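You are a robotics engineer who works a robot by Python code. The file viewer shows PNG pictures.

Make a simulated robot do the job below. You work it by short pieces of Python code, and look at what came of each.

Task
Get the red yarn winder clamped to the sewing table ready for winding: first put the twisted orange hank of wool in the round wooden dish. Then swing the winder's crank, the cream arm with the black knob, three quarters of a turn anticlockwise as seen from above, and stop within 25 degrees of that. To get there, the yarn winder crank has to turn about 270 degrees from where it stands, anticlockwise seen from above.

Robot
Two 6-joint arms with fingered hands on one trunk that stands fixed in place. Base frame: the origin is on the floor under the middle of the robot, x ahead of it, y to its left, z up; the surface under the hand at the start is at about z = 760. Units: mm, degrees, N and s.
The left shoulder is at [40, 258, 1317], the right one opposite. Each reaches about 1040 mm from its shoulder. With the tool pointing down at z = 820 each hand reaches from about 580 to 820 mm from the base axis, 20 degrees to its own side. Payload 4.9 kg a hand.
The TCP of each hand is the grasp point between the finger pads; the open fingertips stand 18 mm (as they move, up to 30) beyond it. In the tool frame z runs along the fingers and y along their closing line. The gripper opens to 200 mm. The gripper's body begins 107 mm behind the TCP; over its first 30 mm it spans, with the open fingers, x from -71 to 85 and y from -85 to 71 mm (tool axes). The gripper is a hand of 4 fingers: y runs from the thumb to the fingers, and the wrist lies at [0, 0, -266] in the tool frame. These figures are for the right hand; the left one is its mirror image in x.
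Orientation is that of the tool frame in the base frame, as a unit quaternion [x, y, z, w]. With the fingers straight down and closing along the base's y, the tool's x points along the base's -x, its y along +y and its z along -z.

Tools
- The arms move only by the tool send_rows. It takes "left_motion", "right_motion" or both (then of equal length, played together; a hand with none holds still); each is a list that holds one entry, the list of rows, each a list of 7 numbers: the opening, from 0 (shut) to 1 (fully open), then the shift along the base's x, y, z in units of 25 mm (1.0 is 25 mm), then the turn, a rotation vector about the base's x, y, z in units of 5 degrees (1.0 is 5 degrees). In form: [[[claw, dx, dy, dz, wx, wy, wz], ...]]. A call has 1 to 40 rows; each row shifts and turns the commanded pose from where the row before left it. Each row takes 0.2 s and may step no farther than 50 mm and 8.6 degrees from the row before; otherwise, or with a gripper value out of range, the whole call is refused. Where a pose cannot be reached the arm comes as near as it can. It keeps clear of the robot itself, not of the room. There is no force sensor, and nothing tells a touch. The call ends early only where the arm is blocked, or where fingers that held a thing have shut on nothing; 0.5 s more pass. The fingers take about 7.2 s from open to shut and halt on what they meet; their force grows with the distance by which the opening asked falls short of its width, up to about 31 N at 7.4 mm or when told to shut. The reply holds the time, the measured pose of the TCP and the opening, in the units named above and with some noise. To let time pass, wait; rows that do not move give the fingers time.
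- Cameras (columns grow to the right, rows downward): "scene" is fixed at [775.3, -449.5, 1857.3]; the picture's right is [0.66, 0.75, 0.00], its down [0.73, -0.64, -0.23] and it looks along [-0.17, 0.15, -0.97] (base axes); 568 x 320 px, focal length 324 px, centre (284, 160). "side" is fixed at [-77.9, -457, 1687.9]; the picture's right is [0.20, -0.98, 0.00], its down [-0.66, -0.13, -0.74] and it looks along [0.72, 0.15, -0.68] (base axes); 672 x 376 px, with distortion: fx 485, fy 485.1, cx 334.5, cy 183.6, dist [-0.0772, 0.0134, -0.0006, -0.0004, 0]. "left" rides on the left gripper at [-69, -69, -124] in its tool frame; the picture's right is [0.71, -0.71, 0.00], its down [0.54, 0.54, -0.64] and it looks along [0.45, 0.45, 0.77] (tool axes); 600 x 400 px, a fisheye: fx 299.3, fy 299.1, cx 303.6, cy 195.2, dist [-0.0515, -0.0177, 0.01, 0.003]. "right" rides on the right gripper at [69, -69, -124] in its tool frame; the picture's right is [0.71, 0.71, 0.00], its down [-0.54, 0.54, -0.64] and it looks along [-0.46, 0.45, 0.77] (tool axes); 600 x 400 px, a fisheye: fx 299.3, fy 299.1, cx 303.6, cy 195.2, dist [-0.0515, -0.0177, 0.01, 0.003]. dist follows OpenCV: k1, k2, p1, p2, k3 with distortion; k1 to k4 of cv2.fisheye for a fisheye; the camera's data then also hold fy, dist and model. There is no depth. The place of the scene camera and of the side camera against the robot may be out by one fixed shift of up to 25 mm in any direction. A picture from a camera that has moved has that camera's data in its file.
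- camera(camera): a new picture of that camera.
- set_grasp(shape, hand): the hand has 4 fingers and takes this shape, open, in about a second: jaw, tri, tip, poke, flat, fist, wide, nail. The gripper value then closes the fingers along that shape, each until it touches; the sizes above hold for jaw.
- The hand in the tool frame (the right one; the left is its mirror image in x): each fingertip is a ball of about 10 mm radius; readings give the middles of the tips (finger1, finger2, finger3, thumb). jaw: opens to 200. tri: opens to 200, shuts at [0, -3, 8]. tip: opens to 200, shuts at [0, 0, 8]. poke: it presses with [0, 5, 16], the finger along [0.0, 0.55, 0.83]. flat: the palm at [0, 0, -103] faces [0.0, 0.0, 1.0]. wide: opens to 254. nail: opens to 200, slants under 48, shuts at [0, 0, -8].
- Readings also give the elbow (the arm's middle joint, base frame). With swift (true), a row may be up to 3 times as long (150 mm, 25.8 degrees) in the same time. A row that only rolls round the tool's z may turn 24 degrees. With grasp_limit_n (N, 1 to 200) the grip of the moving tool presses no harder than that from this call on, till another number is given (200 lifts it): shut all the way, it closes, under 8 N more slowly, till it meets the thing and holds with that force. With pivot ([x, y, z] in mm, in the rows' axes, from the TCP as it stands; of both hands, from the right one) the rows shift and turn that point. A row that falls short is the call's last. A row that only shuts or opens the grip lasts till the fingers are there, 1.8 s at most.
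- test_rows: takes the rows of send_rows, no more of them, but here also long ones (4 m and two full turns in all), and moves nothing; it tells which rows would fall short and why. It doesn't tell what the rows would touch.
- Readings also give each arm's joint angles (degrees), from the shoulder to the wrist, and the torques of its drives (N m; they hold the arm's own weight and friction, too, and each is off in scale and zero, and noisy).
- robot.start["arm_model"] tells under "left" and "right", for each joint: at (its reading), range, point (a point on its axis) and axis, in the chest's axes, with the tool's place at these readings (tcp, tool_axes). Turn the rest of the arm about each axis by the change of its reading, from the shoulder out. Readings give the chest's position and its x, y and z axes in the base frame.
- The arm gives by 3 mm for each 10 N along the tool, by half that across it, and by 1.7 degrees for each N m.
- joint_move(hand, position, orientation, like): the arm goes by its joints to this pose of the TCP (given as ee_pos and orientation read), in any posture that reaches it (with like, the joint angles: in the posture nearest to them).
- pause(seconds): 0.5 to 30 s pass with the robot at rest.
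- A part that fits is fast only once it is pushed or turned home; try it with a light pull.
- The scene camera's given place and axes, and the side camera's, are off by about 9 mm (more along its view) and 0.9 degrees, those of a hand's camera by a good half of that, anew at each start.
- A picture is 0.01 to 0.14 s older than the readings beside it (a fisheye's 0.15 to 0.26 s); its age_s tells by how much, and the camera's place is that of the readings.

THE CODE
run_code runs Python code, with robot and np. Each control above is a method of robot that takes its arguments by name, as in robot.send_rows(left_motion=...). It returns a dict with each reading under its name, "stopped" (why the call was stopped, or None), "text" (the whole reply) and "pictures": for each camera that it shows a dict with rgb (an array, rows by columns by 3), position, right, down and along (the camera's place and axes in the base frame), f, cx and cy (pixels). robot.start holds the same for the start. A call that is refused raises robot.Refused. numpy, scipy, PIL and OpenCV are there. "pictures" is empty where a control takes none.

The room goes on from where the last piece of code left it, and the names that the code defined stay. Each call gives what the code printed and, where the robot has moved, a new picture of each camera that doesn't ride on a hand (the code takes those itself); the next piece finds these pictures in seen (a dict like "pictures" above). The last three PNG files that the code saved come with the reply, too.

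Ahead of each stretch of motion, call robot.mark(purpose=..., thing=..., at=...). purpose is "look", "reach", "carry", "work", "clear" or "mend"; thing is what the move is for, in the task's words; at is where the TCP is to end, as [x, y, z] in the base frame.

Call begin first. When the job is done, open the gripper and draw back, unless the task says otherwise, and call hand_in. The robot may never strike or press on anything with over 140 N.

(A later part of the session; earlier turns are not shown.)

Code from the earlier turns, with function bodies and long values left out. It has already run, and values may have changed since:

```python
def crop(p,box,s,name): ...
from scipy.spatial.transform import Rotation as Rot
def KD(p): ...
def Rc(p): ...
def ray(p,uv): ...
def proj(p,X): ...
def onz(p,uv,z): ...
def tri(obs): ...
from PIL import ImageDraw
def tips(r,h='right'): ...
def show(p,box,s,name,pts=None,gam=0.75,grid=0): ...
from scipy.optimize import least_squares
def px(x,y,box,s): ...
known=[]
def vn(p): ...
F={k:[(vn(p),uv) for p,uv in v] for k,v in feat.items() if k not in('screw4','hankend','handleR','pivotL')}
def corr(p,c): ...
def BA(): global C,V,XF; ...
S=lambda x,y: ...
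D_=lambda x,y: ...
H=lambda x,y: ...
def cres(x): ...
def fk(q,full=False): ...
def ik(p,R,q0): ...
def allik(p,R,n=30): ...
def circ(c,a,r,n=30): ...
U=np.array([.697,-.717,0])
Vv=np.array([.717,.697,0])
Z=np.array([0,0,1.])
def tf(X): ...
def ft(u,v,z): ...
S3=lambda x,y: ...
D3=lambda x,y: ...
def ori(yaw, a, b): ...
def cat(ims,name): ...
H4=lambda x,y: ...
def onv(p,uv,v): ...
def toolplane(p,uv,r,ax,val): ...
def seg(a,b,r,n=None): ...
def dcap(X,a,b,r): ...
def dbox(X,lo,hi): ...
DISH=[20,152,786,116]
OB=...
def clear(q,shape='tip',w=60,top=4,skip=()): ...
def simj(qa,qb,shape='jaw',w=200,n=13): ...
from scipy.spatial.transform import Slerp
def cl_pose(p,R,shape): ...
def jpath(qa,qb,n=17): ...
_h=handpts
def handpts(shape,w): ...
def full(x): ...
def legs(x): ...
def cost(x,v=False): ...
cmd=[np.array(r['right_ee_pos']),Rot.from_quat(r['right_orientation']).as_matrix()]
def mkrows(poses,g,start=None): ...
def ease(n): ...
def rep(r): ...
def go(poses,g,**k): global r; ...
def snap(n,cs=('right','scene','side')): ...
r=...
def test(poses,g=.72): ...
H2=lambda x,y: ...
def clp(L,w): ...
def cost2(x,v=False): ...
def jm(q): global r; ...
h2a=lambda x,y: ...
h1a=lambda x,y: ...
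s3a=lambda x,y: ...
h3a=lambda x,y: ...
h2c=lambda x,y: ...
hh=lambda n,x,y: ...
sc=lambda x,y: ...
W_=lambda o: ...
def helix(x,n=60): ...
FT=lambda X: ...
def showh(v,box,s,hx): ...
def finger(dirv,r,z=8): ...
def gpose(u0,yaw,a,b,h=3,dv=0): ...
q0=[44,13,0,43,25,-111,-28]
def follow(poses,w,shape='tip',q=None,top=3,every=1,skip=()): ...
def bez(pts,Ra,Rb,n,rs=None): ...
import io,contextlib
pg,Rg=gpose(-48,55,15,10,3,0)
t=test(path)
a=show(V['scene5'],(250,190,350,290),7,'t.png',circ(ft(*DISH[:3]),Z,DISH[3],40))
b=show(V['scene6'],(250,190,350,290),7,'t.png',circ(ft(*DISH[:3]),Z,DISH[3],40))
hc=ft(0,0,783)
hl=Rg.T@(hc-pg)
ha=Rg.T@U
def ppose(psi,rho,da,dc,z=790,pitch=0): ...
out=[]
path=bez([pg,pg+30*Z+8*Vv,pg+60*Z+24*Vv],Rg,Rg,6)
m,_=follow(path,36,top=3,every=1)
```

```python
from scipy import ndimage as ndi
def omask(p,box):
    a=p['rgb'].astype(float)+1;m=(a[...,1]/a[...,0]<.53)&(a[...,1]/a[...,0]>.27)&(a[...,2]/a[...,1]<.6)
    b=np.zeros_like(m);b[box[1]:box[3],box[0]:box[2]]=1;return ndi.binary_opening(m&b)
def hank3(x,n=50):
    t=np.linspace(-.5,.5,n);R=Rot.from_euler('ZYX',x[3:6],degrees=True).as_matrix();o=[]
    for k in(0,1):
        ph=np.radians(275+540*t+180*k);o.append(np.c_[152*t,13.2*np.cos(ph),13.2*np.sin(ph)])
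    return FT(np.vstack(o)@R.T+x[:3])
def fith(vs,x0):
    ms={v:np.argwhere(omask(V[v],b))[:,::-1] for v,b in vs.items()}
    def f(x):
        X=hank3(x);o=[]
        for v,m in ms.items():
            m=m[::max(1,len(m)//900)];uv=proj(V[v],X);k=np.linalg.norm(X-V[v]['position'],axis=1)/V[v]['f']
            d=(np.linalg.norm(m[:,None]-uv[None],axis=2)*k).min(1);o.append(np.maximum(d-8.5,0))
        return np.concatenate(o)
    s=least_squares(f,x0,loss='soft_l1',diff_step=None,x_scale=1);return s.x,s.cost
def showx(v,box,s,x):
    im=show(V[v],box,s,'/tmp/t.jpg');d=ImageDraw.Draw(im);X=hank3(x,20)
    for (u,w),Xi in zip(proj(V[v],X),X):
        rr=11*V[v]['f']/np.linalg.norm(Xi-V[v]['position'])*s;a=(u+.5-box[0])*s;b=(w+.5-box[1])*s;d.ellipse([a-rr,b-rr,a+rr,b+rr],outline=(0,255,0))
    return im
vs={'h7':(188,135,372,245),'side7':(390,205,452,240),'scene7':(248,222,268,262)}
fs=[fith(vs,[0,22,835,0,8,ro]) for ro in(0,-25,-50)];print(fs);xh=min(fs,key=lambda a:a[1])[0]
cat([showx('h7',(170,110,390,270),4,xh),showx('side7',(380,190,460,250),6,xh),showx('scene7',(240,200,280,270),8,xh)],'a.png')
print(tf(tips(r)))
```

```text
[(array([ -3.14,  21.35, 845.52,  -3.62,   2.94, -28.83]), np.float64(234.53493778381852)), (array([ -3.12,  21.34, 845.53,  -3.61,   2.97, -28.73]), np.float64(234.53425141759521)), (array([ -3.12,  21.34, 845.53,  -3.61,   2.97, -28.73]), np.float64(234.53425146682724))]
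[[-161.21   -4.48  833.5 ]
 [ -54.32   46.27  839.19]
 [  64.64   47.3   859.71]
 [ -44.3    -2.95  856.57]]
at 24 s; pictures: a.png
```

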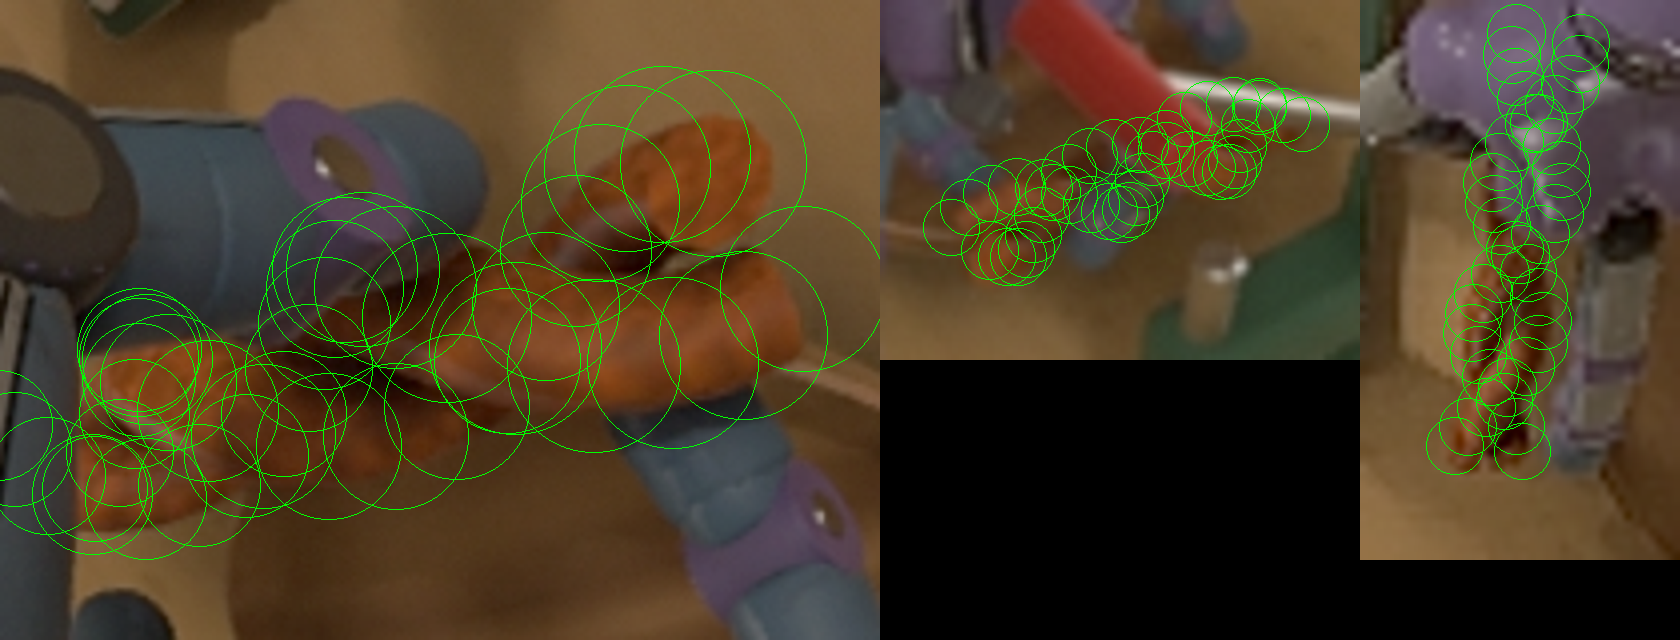

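```python
s7=lambda x,y:(V['side7'],px(x,y,(330,130),5));c7=lambda x,y:(V['scene7'],px(x-1360,y,(240,200),8))
for o in([W_(hh(7,700,312)),s7(343,515)],[W_(hh(7,727,372)),s7(322,490)],[c7(1455,445),s7(590,420)]):
    X,e=tri(o);print(tf(X),e)
def handpts(shape,w):
    fs=_h(shape,w)
    if shape=='tip':
        rr,zz=(112,7) if w<45 else (146,-13)
        fs.update(f1=finger((1,0,0),rr,zz),f3=finger((-1,0,0),rr,zz))
    return fs
pd_,Rd=ppose(48,7,-5,-5,z=791)
print(pd_,tf(pd_))
path=bez([cmd[0],cmd[0]+35*Z+35*Vv+10*U,pd_+105*Z,pd_+55*Z,pd_],Rg,Rd,15,rs=lambda t:np.sin(min(1,t/.7)*np.pi/2)**1.5)
m,_=follow(path,35,top=3);print(m,test(path,0))
for p,R in path:
    a=[tf(p+R@(hl+ha*s+Rg.T@(-Z*(3+(s+48)*.15)))) for s in np.linspace(-76,76,15)];print(round((OB['rim'](np.array(a))-24.5).min()),end=' ')
```

```text
[-72.92  20.96 839.8 ] [1.1, 1.1]
[-71.    40.01 838.5 ] [1.6, 1.6]
[ 70.78   5.1  835.4 ] [2.5, 2.5]
[ 783.85 -446.02  800.28] [ -9.46 112.18 800.28]
[-48.  31. 858.] [  45.   13.    0.   53.   34. -124.  -25.] 0.0 [(36.8, 'th', 'arm'), (42.8, 'f2', 'rim'), (43.4, 'f1', 'guide')]
[-45.  38. 864.] [  45.   12.    0.   53.   34. -123.  -28.] 0.0 [(42.9, 'f1', 'guide'), (45.2, 'th', 'arm'), (47.7, 'fore', 'handle')]
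[-41.  48. 871.] [  46.   12.    0.   54.   34. -122.  -33.] 0.0 [(42.4, 'f1', 'guide'), (50.3, 'fore', 'handle'), (51.9, 'cam', 'handle')]
[-37.  58. 876.] [  46.   12.    0.   54.   34. -120.  -40.] 0.0 [(42.2, 'f1', 'guide'), (51.7, 'fore', 'handle'), (54.8, 'cam', 'handle')]
[-32.  69. 880.] [  47.   13.    0.   54.   35. -117.  -49.] 0.0 [(42.0, 'f1', 'guide'), (51.2, 'fore', 'handle'), (54.6, 'cam', 'lever')]
[-26.  80. 882.] [  47.   13.    0.   54.   35. -115.  -58.] 0.0 [(43.8, 'f1', 'guide'), (48.9, 'fore', 'handle'), (56.5, 'cam', 'lever')]
[-22.  89. 880.] [  48.   13.    0.   53.   36. -112.  -66.] 0.0 [(45.6, 'fore', 'handle'), (47.2, 'f1', 'guide'), (60.6, 'cam', 'lever')]
[-17.  97. 876.] [  48.   13.    0.   51.   36. -108.  -74.] 0.0 [(42.3, 'fore', 'handle'), (50.9, 'f1', 'guide'), (60.6, 'cam', 'column')]
[-14. 104. 868.] [  49.   13.    0.   48.   36. -105.  -78.] 0.0 [(39.8, 'fore', 'handle'), (52.0, 'f1', 'guide'), (59.2, 'cam', 'column')]
[-12. 108. 857.] [  50.   13.    0.   45.   34. -102.  -81.] 0.0 [(39.0, 'fore', 'handle'), (50.3, 'f1', 'guide'), (59.8, 'cam', 'column')]
[-11. 110. 845.] [ 51.  13.   0.  42.  33. -99. -82.] 0.0 [(38.9, 'fore', 'handle'), (47.6, 'f1', 'guide'), (51.2, 'f1', 'rim')]
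[-10. 112. 832.] [ 51.  13.   0.  39.  31. -96. -84.] 0.0 [(38.5, 'fore', 'handle'), (40.9, 'f1', 'table'), (44.0, 'f1', 'rim')]
[-10. 112. 820.] [ 52.  12.   0.  37.  30. -93. -85.] 0.0 [(28.6, 'f1', 'table'), (38.3, 'fore', 'handle'), (38.5, 'f2', 'table')]
[ -9. 112. 809.] [ 52.  12.   0.  34.  29. -91. -86.] 0.0 [(17.7, 'f1', 'table'), (27.5, 'f2', 'table'), (35.6, 'f2', 'rim')]
[ -9. 112. 800.] [ 53.  12.   0.  32.  28. -89. -87.] 0.0 [(9.0, 'f1', 'table'), (18.9, 'f2', 'table'), (28.1, 'th', 'table')]
9.0 every row is in reach
17 18 24 34 46 55 57 52 44 34 24 18 13 7 5
at 24 s; pictures: scene, side
```

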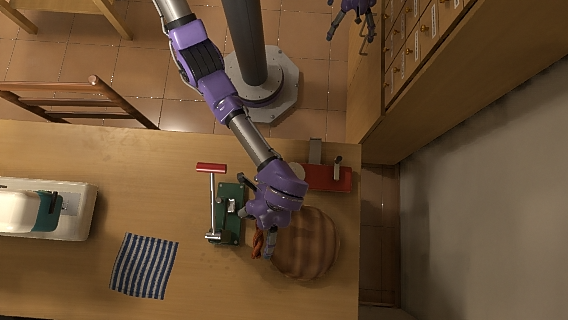

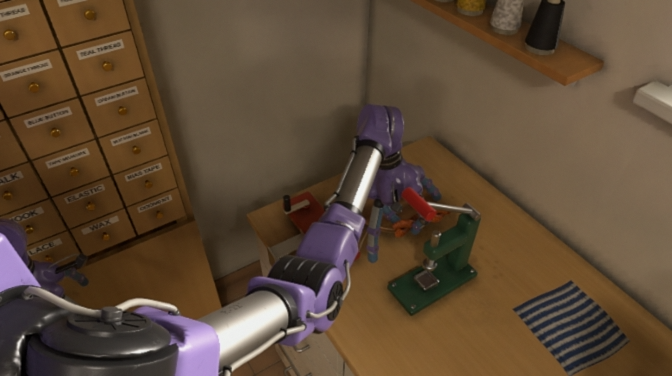

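```python
pm_=np.array(r['right_ee_pos']);hl=Rg.T@(ft(1,24,836)-pm_)
pd_,Rd=ppose(48,6,-3,-4,z=788.5,pitch=-1)
print(pd_,tf(pd_))
path=bez([cmd[0],cmd[0]+35*Z+35*Vv+10*U,pd_+95*Z,pd_+50*Z,pd_],Rg,Rd,15,rs=lambda t:np.sin(min(1,t/.7)*np.pi/2)**1.5)
m,_=follow(path,35,top=3,every=7);t=test(path,0);print(m,t)
if m>7 and t.startswith('every'):
    robot.mark(purpose='carry',thing='twisted orange hank of wool',at=pd_.round().tolist())
    go(path,0.0);snap(8);show(V['h8'],(0,0,600,400),2,'a.png');show(V['side8'],(330,130,490,320),5,'b.png')
```

```text
[ 784.14 -447.57  804.11] [ -8.14 111.31 804.11]
[-47.  31. 858.] [  45.   13.    0.   53.   34. -124.  -25.] 0.0 [(36.8, 'th', 'arm'), (42.8, 'f2', 'rim'), (43.4, 'f1', 'guide')]
[-16.  97. 873.] [  47.   13.    0.   52.   35. -107.  -74.] 0.0 [(42.2, 'fore', 'handle'), (50.9, 'f1', 'guide'), (59.7, 'cam', 'column')]
[ -8. 111. 804.] [ 51.  12.   0.  36.  27. -90. -86.] 0.0 [(11.4, 'f1', 'table'), (22.2, 'f2', 'table'), (31.7, 'f2', 'rim')]
11.4 every row is in reach
t 27.2 stopped None pos [782.8, -447.8, 803.7] [ -8.91 110.19 803.7 ] w 40.9 q [51.2, 12.1, 0.0, 35.3, 27.0, -89.5, -85.5] tq [22.9, 6.69, -0.04, 16.95, -0.14, 0.19, 0.07] tips [[116.2, -0.6, 6.6], [0.9, 26.6, 6.1], [-117.0, 0.6, 6.3], [0.1, -25.7, 6.0]]
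err [-1.34 -0.23 -0.41] [-0.26  0.25 -0.35]
at 27 s; pictures: scene, side, a.png, b.png
```

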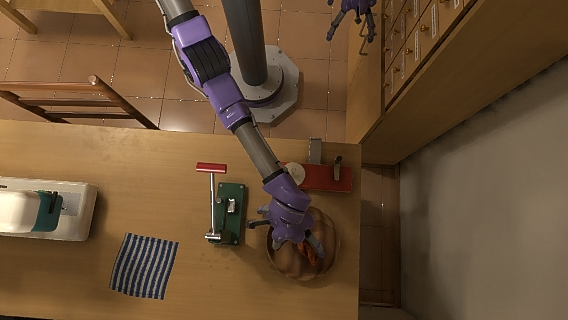

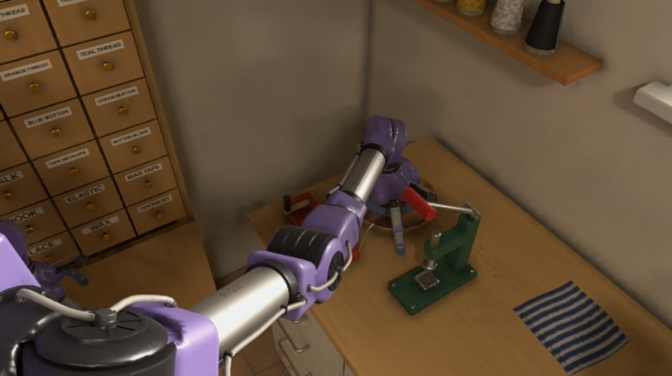

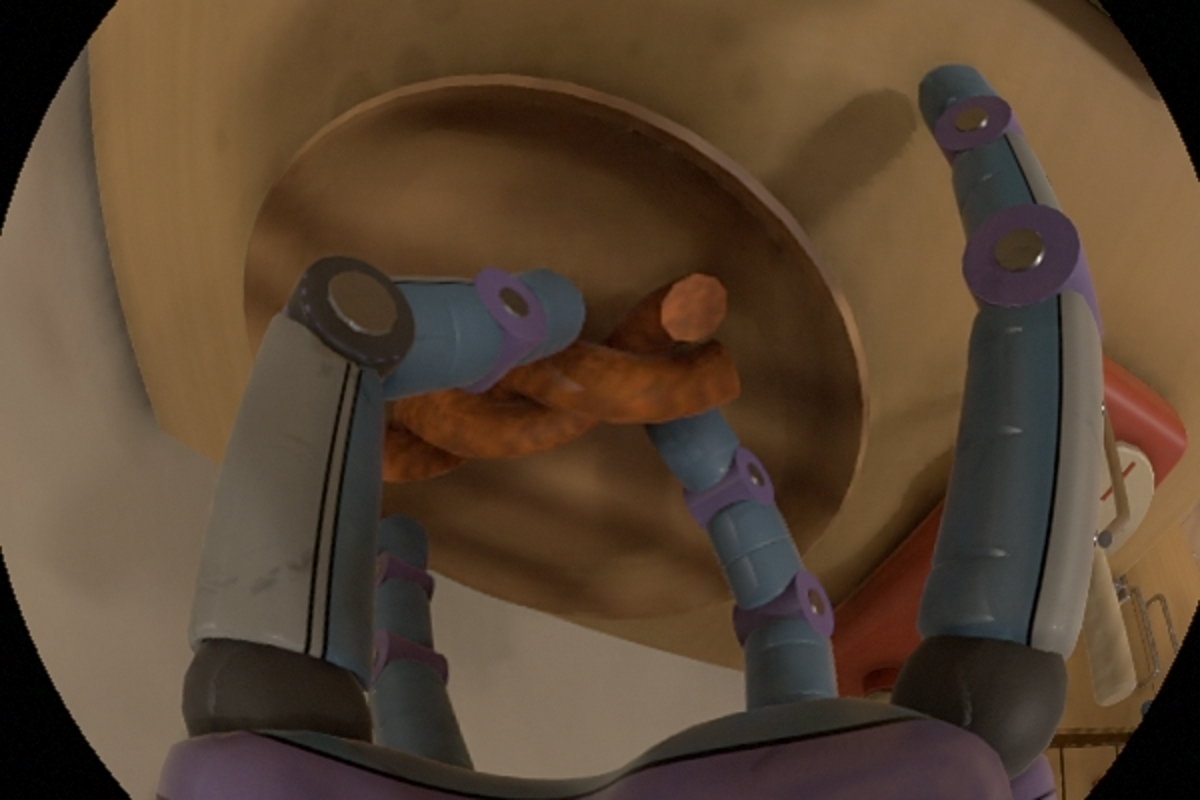

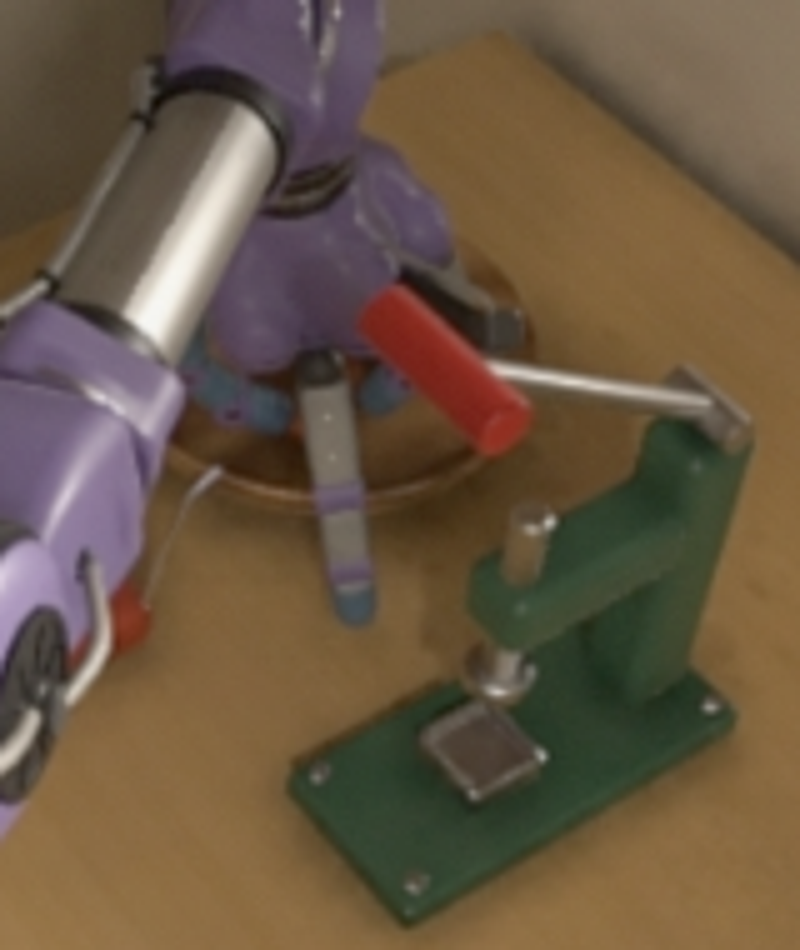

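```python
Rk=Rot.from_rotvec([0,-np.radians(13),0]).as_matrix()@ori(100,0,0);print(Rk[:,2])
up=pd_+np.array([-15,30,125])
path=bez([pd_,pd_+np.array([-8,6,70]),up],Rd,Slerp([0,1],Rot.from_matrix([Rd,Rk]))(.4).as_matrix(),7)
m,q=follow(path,70,top=3,every=1);t=test(path,0.35);print(m,t,clear(q,'jaw',200))
if m>12 and t.startswith('every'):
    robot.mark(purpose='clear',thing='twisted orange hank of wool',at=up.round().tolist())
    go([tuple(cmd)],.34)
    if r['right_grip_width']>60:
        go(path,.34);snap(9);show(V['h9'],(0,0,600,400),2,'a.png')
```

```text
[ 0.22  0.   -0.97]
[-10. 111. 818.] [ 50.  12.   0.  40.  30. -93. -84.] 0.0 [(29.9, 'f2', 'rim'), (32.9, 'f2', 'table'), (35.1, 'f1', 'pbase')]
[-14. 111. 837.] [ 49.  13.   0.  44.  32. -98. -82.] 0.0 [(37.8, 'f2', 'rim'), (38.1, 'fore', 'handle'), (43.8, 'f1', 'guide')]
[-18. 112. 859.] [  48.   13.    0.   49.   36. -103.  -79.] 0.0 [(40.7, 'fore', 'handle'), (48.4, 'f1', 'guide'), (52.4, 'f2', 'rim')]
[-24. 114. 881.] [  48.   13.    0.   53.   39. -108.  -77.] 0.0 [(46.1, 'fore', 'handle'), (53.0, 'f1', 'arm'), (54.3, 'f1', 'guide')]
[-30. 117. 902.] [  47.   13.    0.   56.   41. -112.  -74.] 0.0 [(53.4, 'fore', 'handle'), (55.9, 'f1', 'arm'), (60.6, 'f1', 'guide')]
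[-36. 119. 918.] [  47.   13.    0.   59.   44. -116.  -72.] 0.0 [(60.2, 'f1', 'arm'), (60.6, 'fore', 'handle'), (65.7, 'f1', 'guide')]
[-40. 121. 929.] [  48.   13.    0.   60.   45. -118.  -70.] 0.0 [(63.8, 'f1', 'arm'), (66.0, 'fore', 'handle'), (70.3, 'f1', 'guide')]
29.9 every row is in reach [(43.0, 'f1', 'guide'), (66.0, 'fore', 'handle'), (78.3, 'fore2', 'handle'), (83.4, 'f2', 'spindle')]
t 28.8 stopped None pos [782.6, -447.8, 803.8] [ -9.05 110.04 803.8 ] w 69.4 q [51.1, 12.1, 0.0, 35.5, 27.1, -89.5, -85.5] tq [22.64, 7.28, -0.26, 17.25, -0.3, 0.16, 0.03] tips [[140.3, 0.2, -8.4], [0.6, 43.6, 7.8], [-144.9, -0.2, -12.8], [-0.1, -42.6, 8.0]]
err [-1.54 -0.23 -0.31] [-0.26  0.25 -0.35]
t 30.7 stopped None pos [770.2, -417.4, 928.9] [-39.49 122.34 928.9 ] w 70.4 q [47.4, 13.0, 0.0, 60.3, 45.0, -117.9, -69.9] tq [21.95, 6.64, -0.25, 16.24, 0.08, 0.27, 0.08] tips [[146.1, 0.2, -14.1], [0.6, 43.6, 7.8], [-145.9, -0.2, -13.0], [-0.3, -44.7, 7.1]]
err [ 1.06  0.17 -0.21] [-0.26  0.    0.08]
at 31 s; pictures: scene, side, a.png
```

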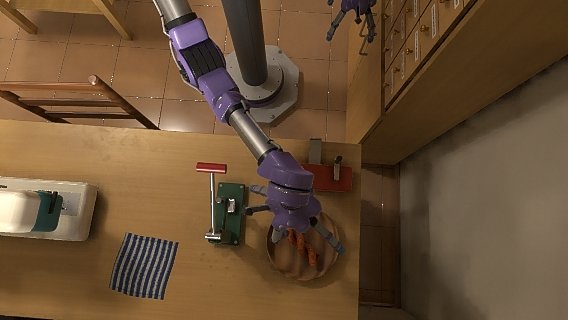

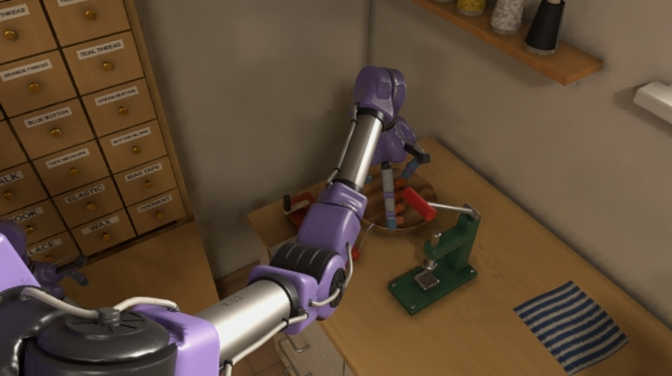

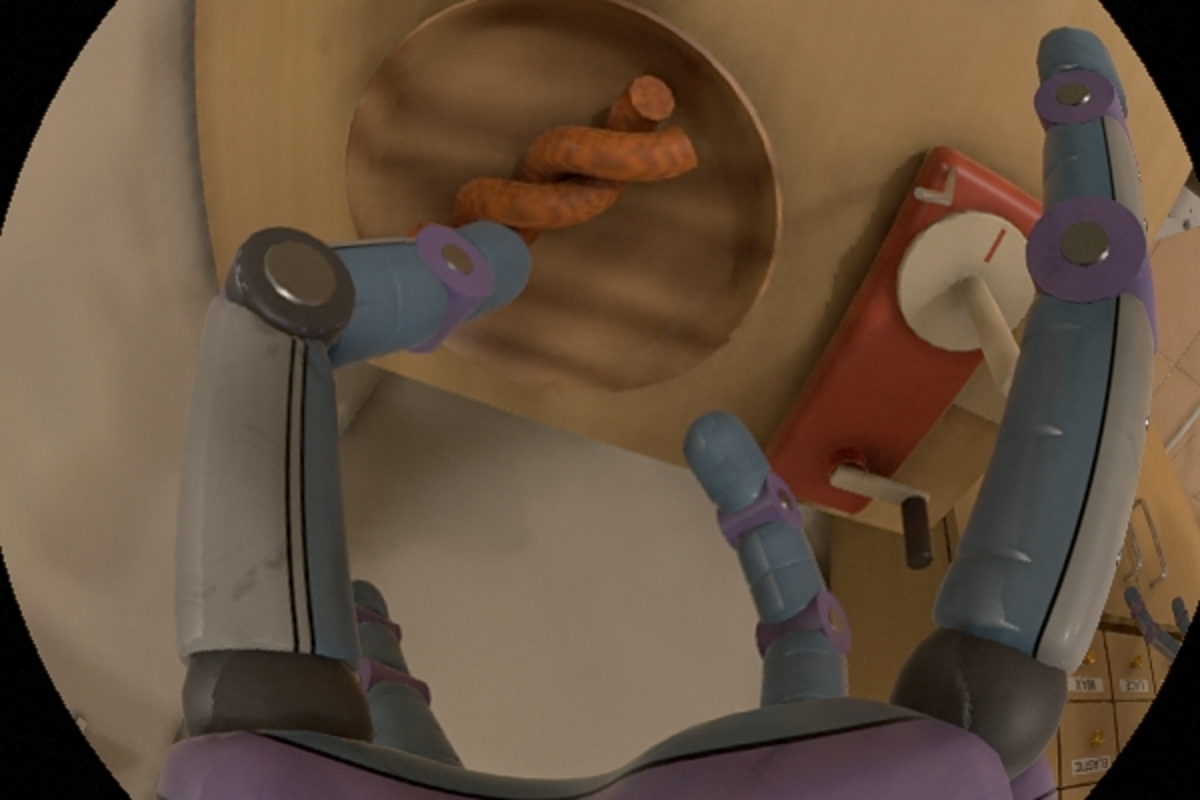

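```python
K0=ft(-239.4,250.7,832);kp=K0-Rk[:,2]*7.6
OB['knob']=lambda X:dcap(X,(-239.4,250.7,810),(-239.4,250.7,845),9)
OB['cab']=lambda X:dbox(X,(-1500,330,0),(-395,800,730))
OB['cab2']=lambda X:dbox(X,(-1500,405,0),(-420,800,1900))
ab=kp+np.array([0,0,55])
path=bez([cmd[0],ft(-140,225,945),kp+100*Z,ab],cmd[1],Rk,19)
ws=np.maximum(200-27*.2*np.arange(1,20),60)
m,q=follow(path,ws,'jaw',top=2,every=2);t=test(path,0.3);print(m,t)
if m>20 and t.startswith('every'):
    robot.mark(purpose='reach',thing="the winder's crank (black knob)",at=kp.round().tolist())
    r=robot.set_grasp(shape='jaw',hand='right');rep(r)
    go(path,.30);snap(10);show(V['h10'],(0,0,600,400),2,'a.png',FT([(-239.4,250.7,851),(-239.4,250.7,808),(-189.6,250.5,808),(-189.6,250.5,790)]))
```

```text
[-49. 131. 930.] [  47.   12.    0.   61.   45. -119.  -69.] 0.0 [(36.4, 'f1', 'guide'), (74.5, 'fore', 'handle')]
[-74. 153. 934.] [  47.    9.    0.   63.   44. -121.  -66.] 0.0 [(36.0, 'f1', 'guide'), (69.2, 'f1', 'spindle')]
[-104.  178.  936.] [  46.    6.    0.   66.   44. -123.  -62.] 0.0 [(42.4, 'f1', 'spindle'), (60.6, 'f1', 'guide')]
[-138.  201.  937.] [  44.    2.    0.   69.   42. -125.  -59.] 0.0 [(33.6, 'f1', 'spindle'), (61.3, 'f2', 'knob')]
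[-170.  220.  935.] [  42.   -2.    0.   72.   41. -127.  -56.] 0.0 [(48.1, 'f1', 'spindle'), (58.3, 'f2', 'knob')]
[-198.  234.  931.] [  40.   -5.    0.   74.   39. -128.  -55.] 0.0 [(62.2, 'f2', 'knob'), (69.1, 'f1', 'spindle')]
[-220.  243.  923.] [  39.   -7.    0.   76.   38. -127.  -54.] 0.0 [(65.7, 'f2', 'knob'), (70.3, 'f1', 'knob')]
[-233.  247.  913.] [  37.   -8.    0.   77.   36. -126.  -54.] 0.0 [(61.1, 'f1', 'knob'), (64.9, 'f2', 'knob')]
[-239.  249.  903.] [  36.   -9.    0.   77.   35. -124.  -55.] 0.0 [(52.8, 'f1', 'knob'), (59.5, 'f2', 'knob')]
[-241.  249.  894.] [  35.   -8.    0.   76.   35. -123.  -55.] 0.0 [(44.9, 'f1', 'knob'), (51.6, 'f2', 'knob')]
33.0 every row is in reach
t 31.6 stopped None pos [770.3, -417.3, 928.9] [-39.49 122.48 928.9 ] w 189.8 q [47.4, 13.0, 0.0, 60.2, 45.1, -117.9, -70.0] tq [22.08, 7.52, -0.46, 16.53, -0.16, 0.28, 0.02] tips [[110.6, 0.2, 8.0], [0.2, 107.3, 9.0], [-111.6, 0.1, 8.0], [-0.1, -108.5, 8.9]]
err [ 1.16  0.27 -0.21] [-0.17  0.13  0.19]
t 35.9 stopped None pos [720.3, -185.8, 894.0] [-240.33  247.99  894.  ] w 58.6 q [35.3, -8.4, 0.0, 76.6, 34.5, -122.7, -55.5] tq [20.99, -5.38, 0.16, 16.66, 0.01, 0.22, -0.04] tips [[39.7, -0.2, 8.2], [-0.2, 38.3, 8.4], [-38.9, 0.2, 8.4], [0.6, -40.1, 7.6]]
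err [-0.88 -1.19 -0.41] [ 0.12 -0.13 -0.06]
at 36 s; pictures: scene, side, a.png
```

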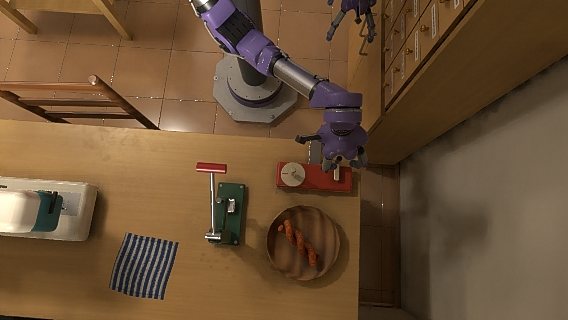

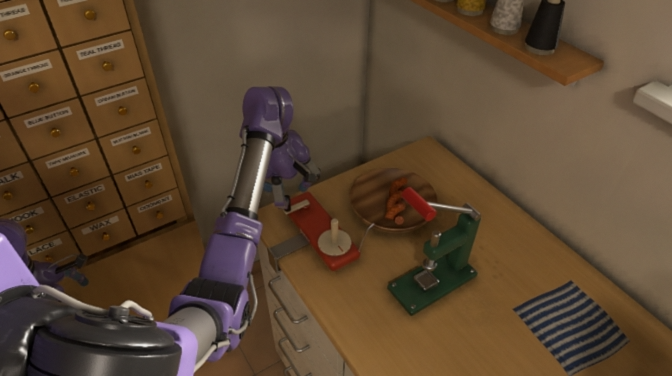

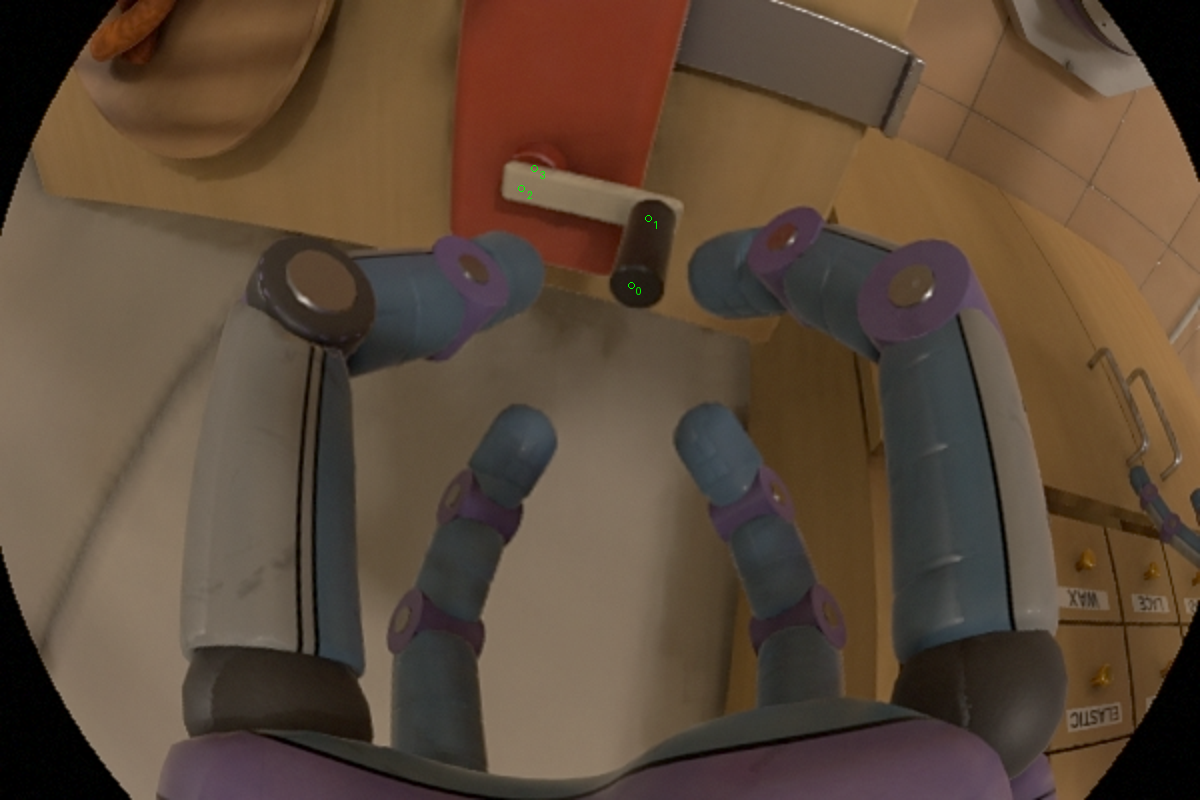

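```python
F['knobtop']+=[hh(10,637,286),hh(9,919,560)];F['markin']+=[hh(9,989,261)];F['tablecorner']+=[hh(10,765,341)]
for X,uv in zip(tips(r),[(725,274),(706,433),(526,434),(508,268)]): known.append(('h10',X,px(*uv,(0,0),2)))
with contextlib.redirect_stdout(io.StringIO()) as f: BA()
print([l for l in f.getvalue().split('\n') if l.startswith(('h10','knob','{'))]);print({k:tf(v).round(1).tolist() for k,v in XF.items()})
kt=tf(XF['knobtop'])
pp=np.vstack([circ(ft(*kt),Z,8,16),circ(ft(kt[0],kt[1],806),Z,8,16),circ(ft(-190,250.5,788),Z,10,16),FT([(u,v,788) for u in(-227,-152) for v in range(150,301,25)])])
show(V['h10'],(215,30,365,165),8,'a.png',pp)
show(V['h9'],(375,190,485,295),9,'b.png',pp)
show(V['scene9'],(300,135,365,200),14,'c.png',pp)
```

```text
['h10 [ 684.11 -192.82  877.13] [ 0.24 -2.04]', 'h10 [ 715.96 -148.02  884.43] [-2.57 -1.89]', 'h10 [ 759.49 -178.89  894.53] [-0.68 -1.56]', 'h10 [ 728.19 -225.39  887.96] [-1.97  0.46]', 'knobtop [ 721.5 -185.   851.8] [[-0.0, 0.2], [0.1, 0.2], [0.1, 0.7], [0.8, -0.4], [0.3, 1.0], [-0.5, -0.2], [1.0, 0.5], [-0.6, -0.0], [0.0, -1.4]]', "{'scene': array([-12.79,  13.58,  16.36,   0.9 ,  -0.26,  -0.41]), 'side': array([13.39, -4.94, -0.45,  1.15,  0.12,  0.29]), 'right': array([-3.95, -0.85, -1.07, -0.08, -0.4 , -0.2 ])} [array([ -1.33, -15.83, -19.06]), array([  5.62, -12.52,   3.95])]"]
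{'knobtop': [-240.0, 249.4, 851.8], 'spindletop': [-189.7, 109.4, 867.1], 'disc': [-189.7, 109.0, 789.6], 'screw1': [-137.4, -125.8, 778.8], 'screw2': [-137.8, -57.1, 777.3], 'handleL': [-140.6, -126.7, 1072.2], 'tablecorner': [-318.0, 338.3, 754.6], 'clampc': [-324.6, 158.9, 764.4], 'ramtop': [-74.4, -91.8, 948.4], 'guide': [-115.7, 59.6, 860.4], 'hankA': [-75.0, -15.0, 781.3], 'markin': [-191.0, 91.1, 796.9], 'screw4': [38.2, -58.8, 780.7]}
at 36 s; pictures: a.png, b.png, c.png
```

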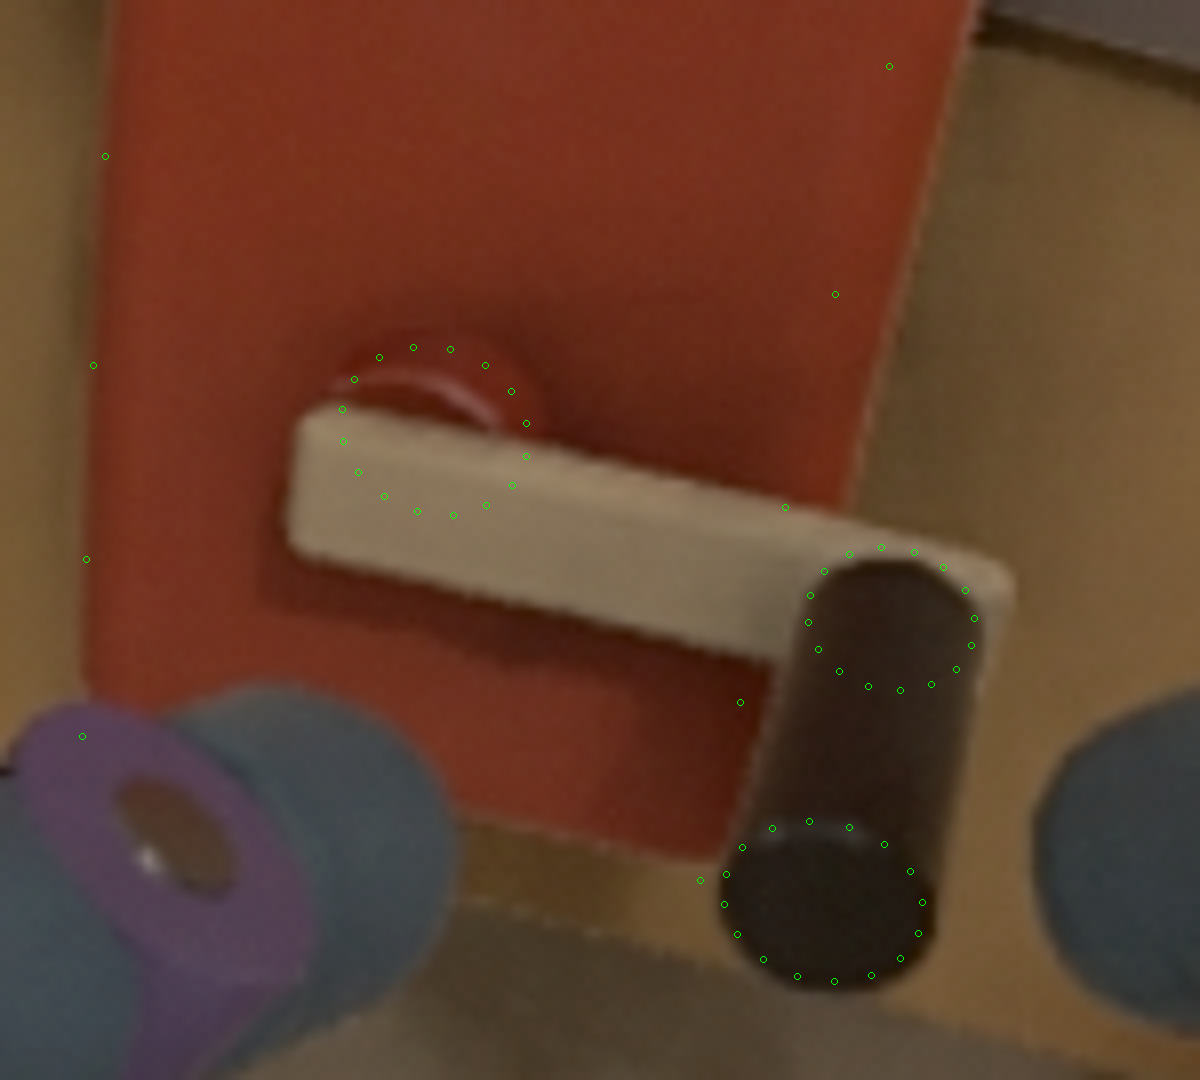

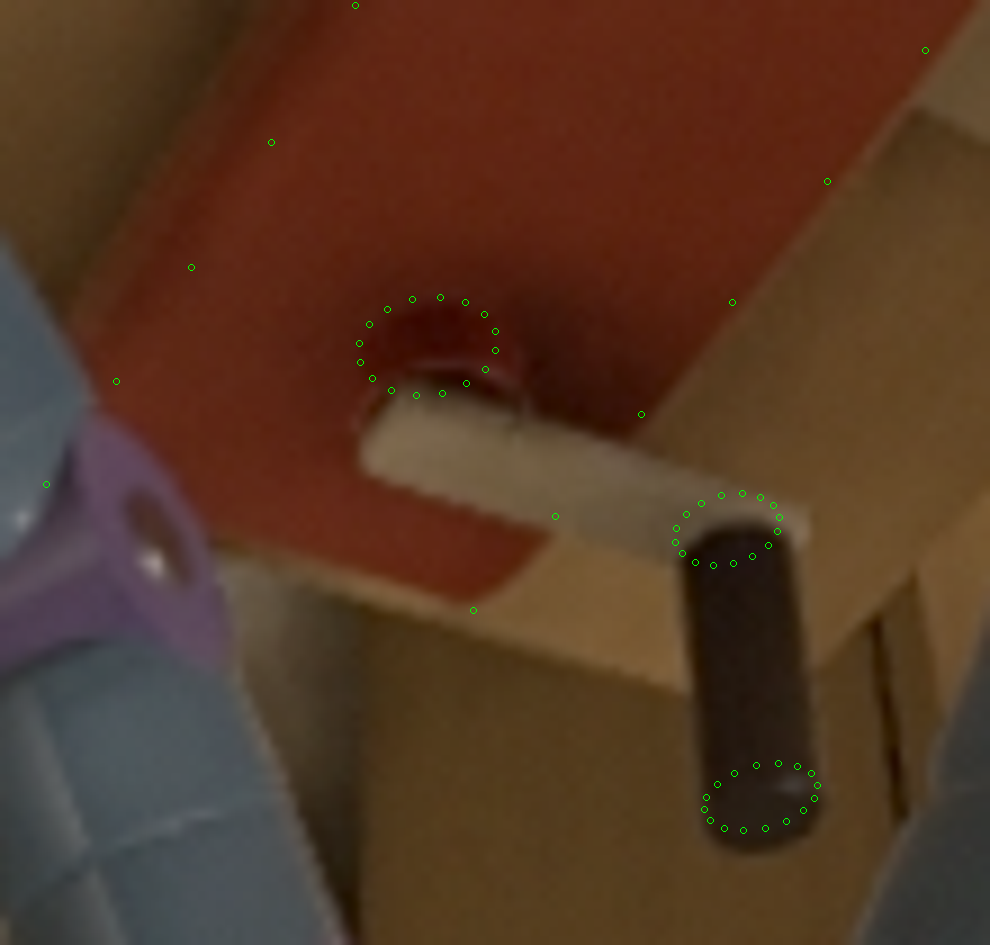

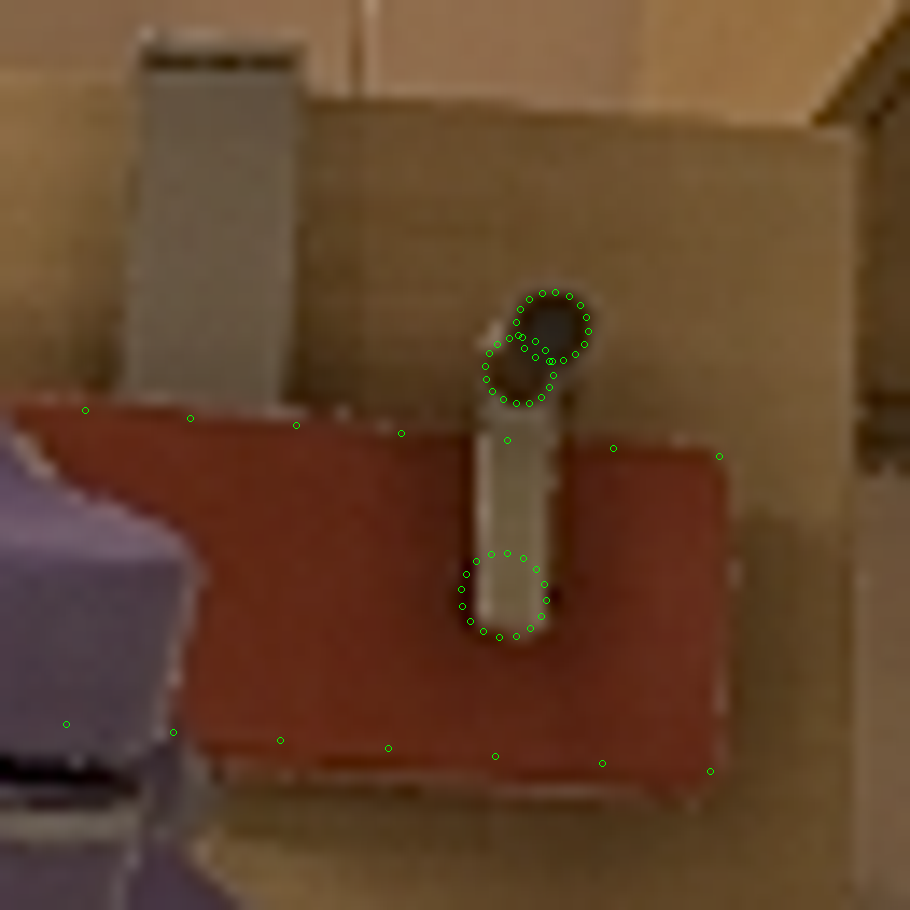

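```python
AXc=np.array([-190.2,251.0]);K0t=np.array([-240.0,249.7]);RAD=np.linalg.norm(K0t-AXc);A0=np.arctan2(*(K0t-AXc)[::-1])
def kpose(deg,z=833): 
    a=A0+np.radians(deg);return ft(AXc[0]+RAD*np.cos(a),AXc[1]+RAD*np.sin(a),z)-Rk[:,2]*8,Rk
print(np.cross(U,Vv),RAD,np.degrees(A0))
kp=kpose(0)[0]
m,_=follow([kpose(d) for d in range(0,276,30)],19,'jaw',top=2,skip=('knob',));print(m)
path=bez([cmd[0],kp],Rk,Rk,6)
go(path+[path[-1]],[.27,.24,.21,.18,.16,.14,.095]);snap(11);show(V['h11'],(0,0,600,400),2,'a.png');show(V['side11'],(240,130,400,280),6,'b.png')
```

```text
[-0.  0.  1.] 49.816964981821215 -178.50466663942134
[-241.  248.  841.] [  33.   -8.    0.   72.   30. -113.  -60.] 0.0 [(33.8, 'th', 'winder'), (35.8, 'f1', 'winder')]
[-234.  224.  841.] [  31.   -6.    0.   76.   33. -115.  -60.] 0.0 [(32.4, 'f1', 'winder'), (33.8, 'th', 'winder')]
[-215.  206.  841.] [  31.   -3.    0.   77.   36. -116.  -61.] 0.0 [(28.7, 'f1', 'winder'), (32.4, 'f2', 'winder')]
[-190.  200.  841.] [  33.   -0.    0.   73.   37. -114.  -62.] 0.0 [(28.7, 'f1', 'winder'), (31.2, 'f1', 'spindle')]
[-165.  207.  841.] [  37.    1.    0.   67.   37. -111.  -65.] 0.0 [(19.7, 'f1', 'spindle'), (28.7, 'f1', 'winder')]
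[-148.  226.  841.] [  42.    1.    0.   59.   34. -106.  -67.] 0.0 [(28.7, 'f1', 'winder'), (32.2, 'f2', 'winder')]
[-142.  251.  841.] [  46.   -0.    0.   51.   31. -101.  -68.] 0.0 [(28.7, 'f1', 'winder'), (32.2, 'f2', 'winder')]
[-149.  276.  841.] [ 50.  -2.   0.  45.  28. -98. -68.] 0.0 [(28.7, 'f1', 'winder'), (32.2, 'f2', 'winder')]
[-168.  293.  841.] [ 50.  -4.   0.  45.  26. -98. -67.] 0.0 [(28.7, 'f1', 'winder'), (32.6, 'f2', 'winder')]
[-193.  299.  841.] [  47.   -6.    0.   50.   26. -101.  -65.] 0.0 [(28.7, 'f1', 'winder'), (33.8, 'th', 'winder')]
19.7
t 38.6 stopped None pos [720.0, -185.6, 840.6] [-240.68  247.91  840.6 ] w 27.6 q [33.0, -8.0, 0.0, 72.4, 29.5, -113.2, -60.4] tq [21.85, -5.43, -0.55, 19.38, 0.4, 0.39, 0.02] tips [[16.8, 0.0, 3.9], [-0.9, 14.8, 3.9], [-15.2, 0.2, 4.9], [0.2, -18.2, 5.1]]
err [ 0.04 -0.72 -0.19] [-0.03  0.09  0.04]
at 39 s; pictures: scene, side, a.png, b.png
```

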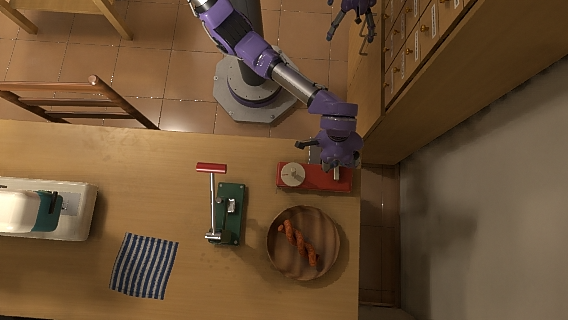

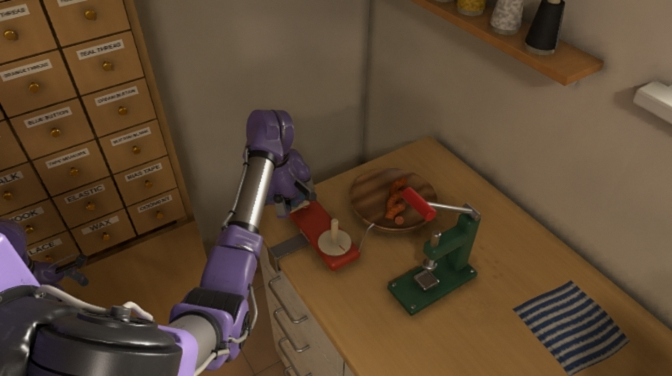

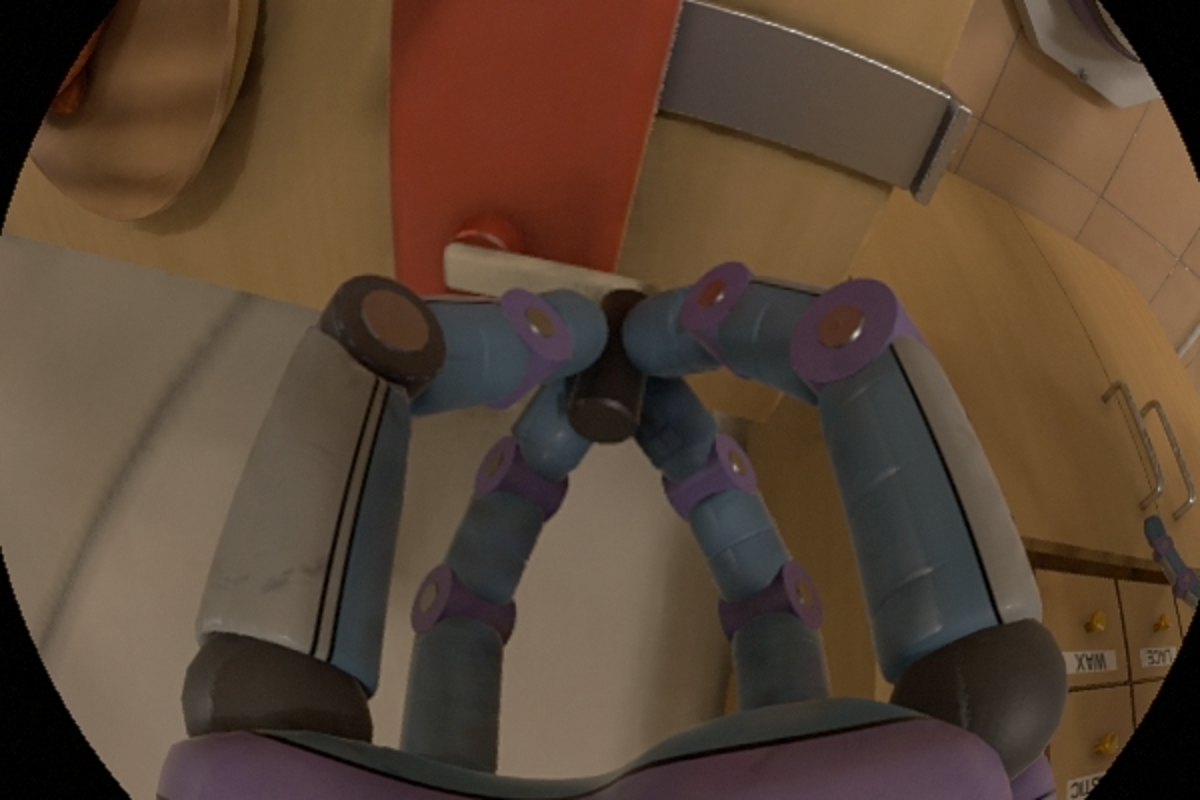

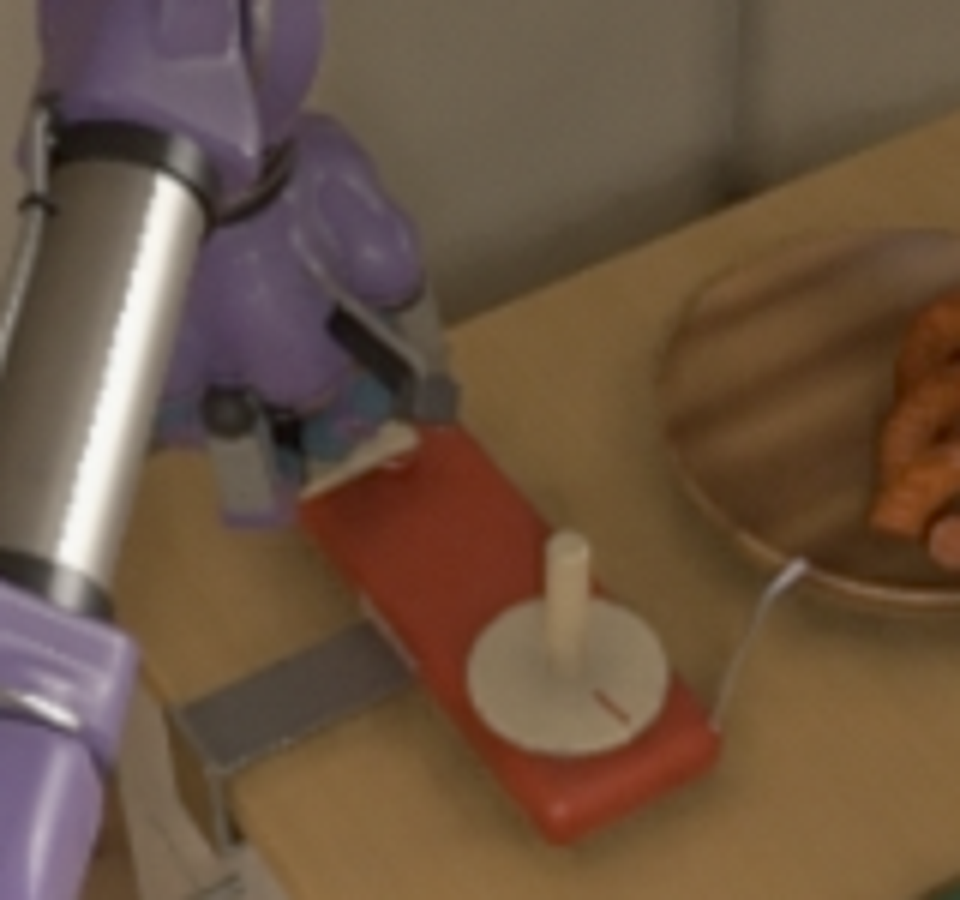

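```python
robot.mark(purpose='work',thing="the winder's crank (black knob)",at=kpose(270)[0].round().tolist())
go([kpose(d) for d in(5,14,25,37,49,61,73,83,90)],.095,grasp_limit_n=8);snap(12)
def kn(deg):
    a=A0+np.radians(deg);return ft(AXc[0]+RAD*np.cos(a),AXc[1]+RAD*np.sin(a),852)
show(V['h12'],(0,0,600,400),2,'a.png',[kn(90),ft(*AXc,809)]);show(V['side12'],(240,130,400,280),6,'b.png')
```

```text
t 41.4 stopped None pos [721.9, -256.7, 841.2] [-188.38  199.72  841.2 ] w 25.8 q [32.8, -0.3, 0.0, 73.4, 37.3, -114.1, -62.3] tq [18.54, -0.39, -0.66, 15.56, 0.19, 0.59, -0.03] tips [[19.5, -1.5, 5.1], [-1.0, 17.3, 5.1], [-15.2, 0.2, 4.9], [0.4, -18.2, 5.3]]
err [ 1.1  -1.38  0.41] [-0.02 -0.02  0.04]
at 41 s; pictures: scene, side, a.png, b.png
```

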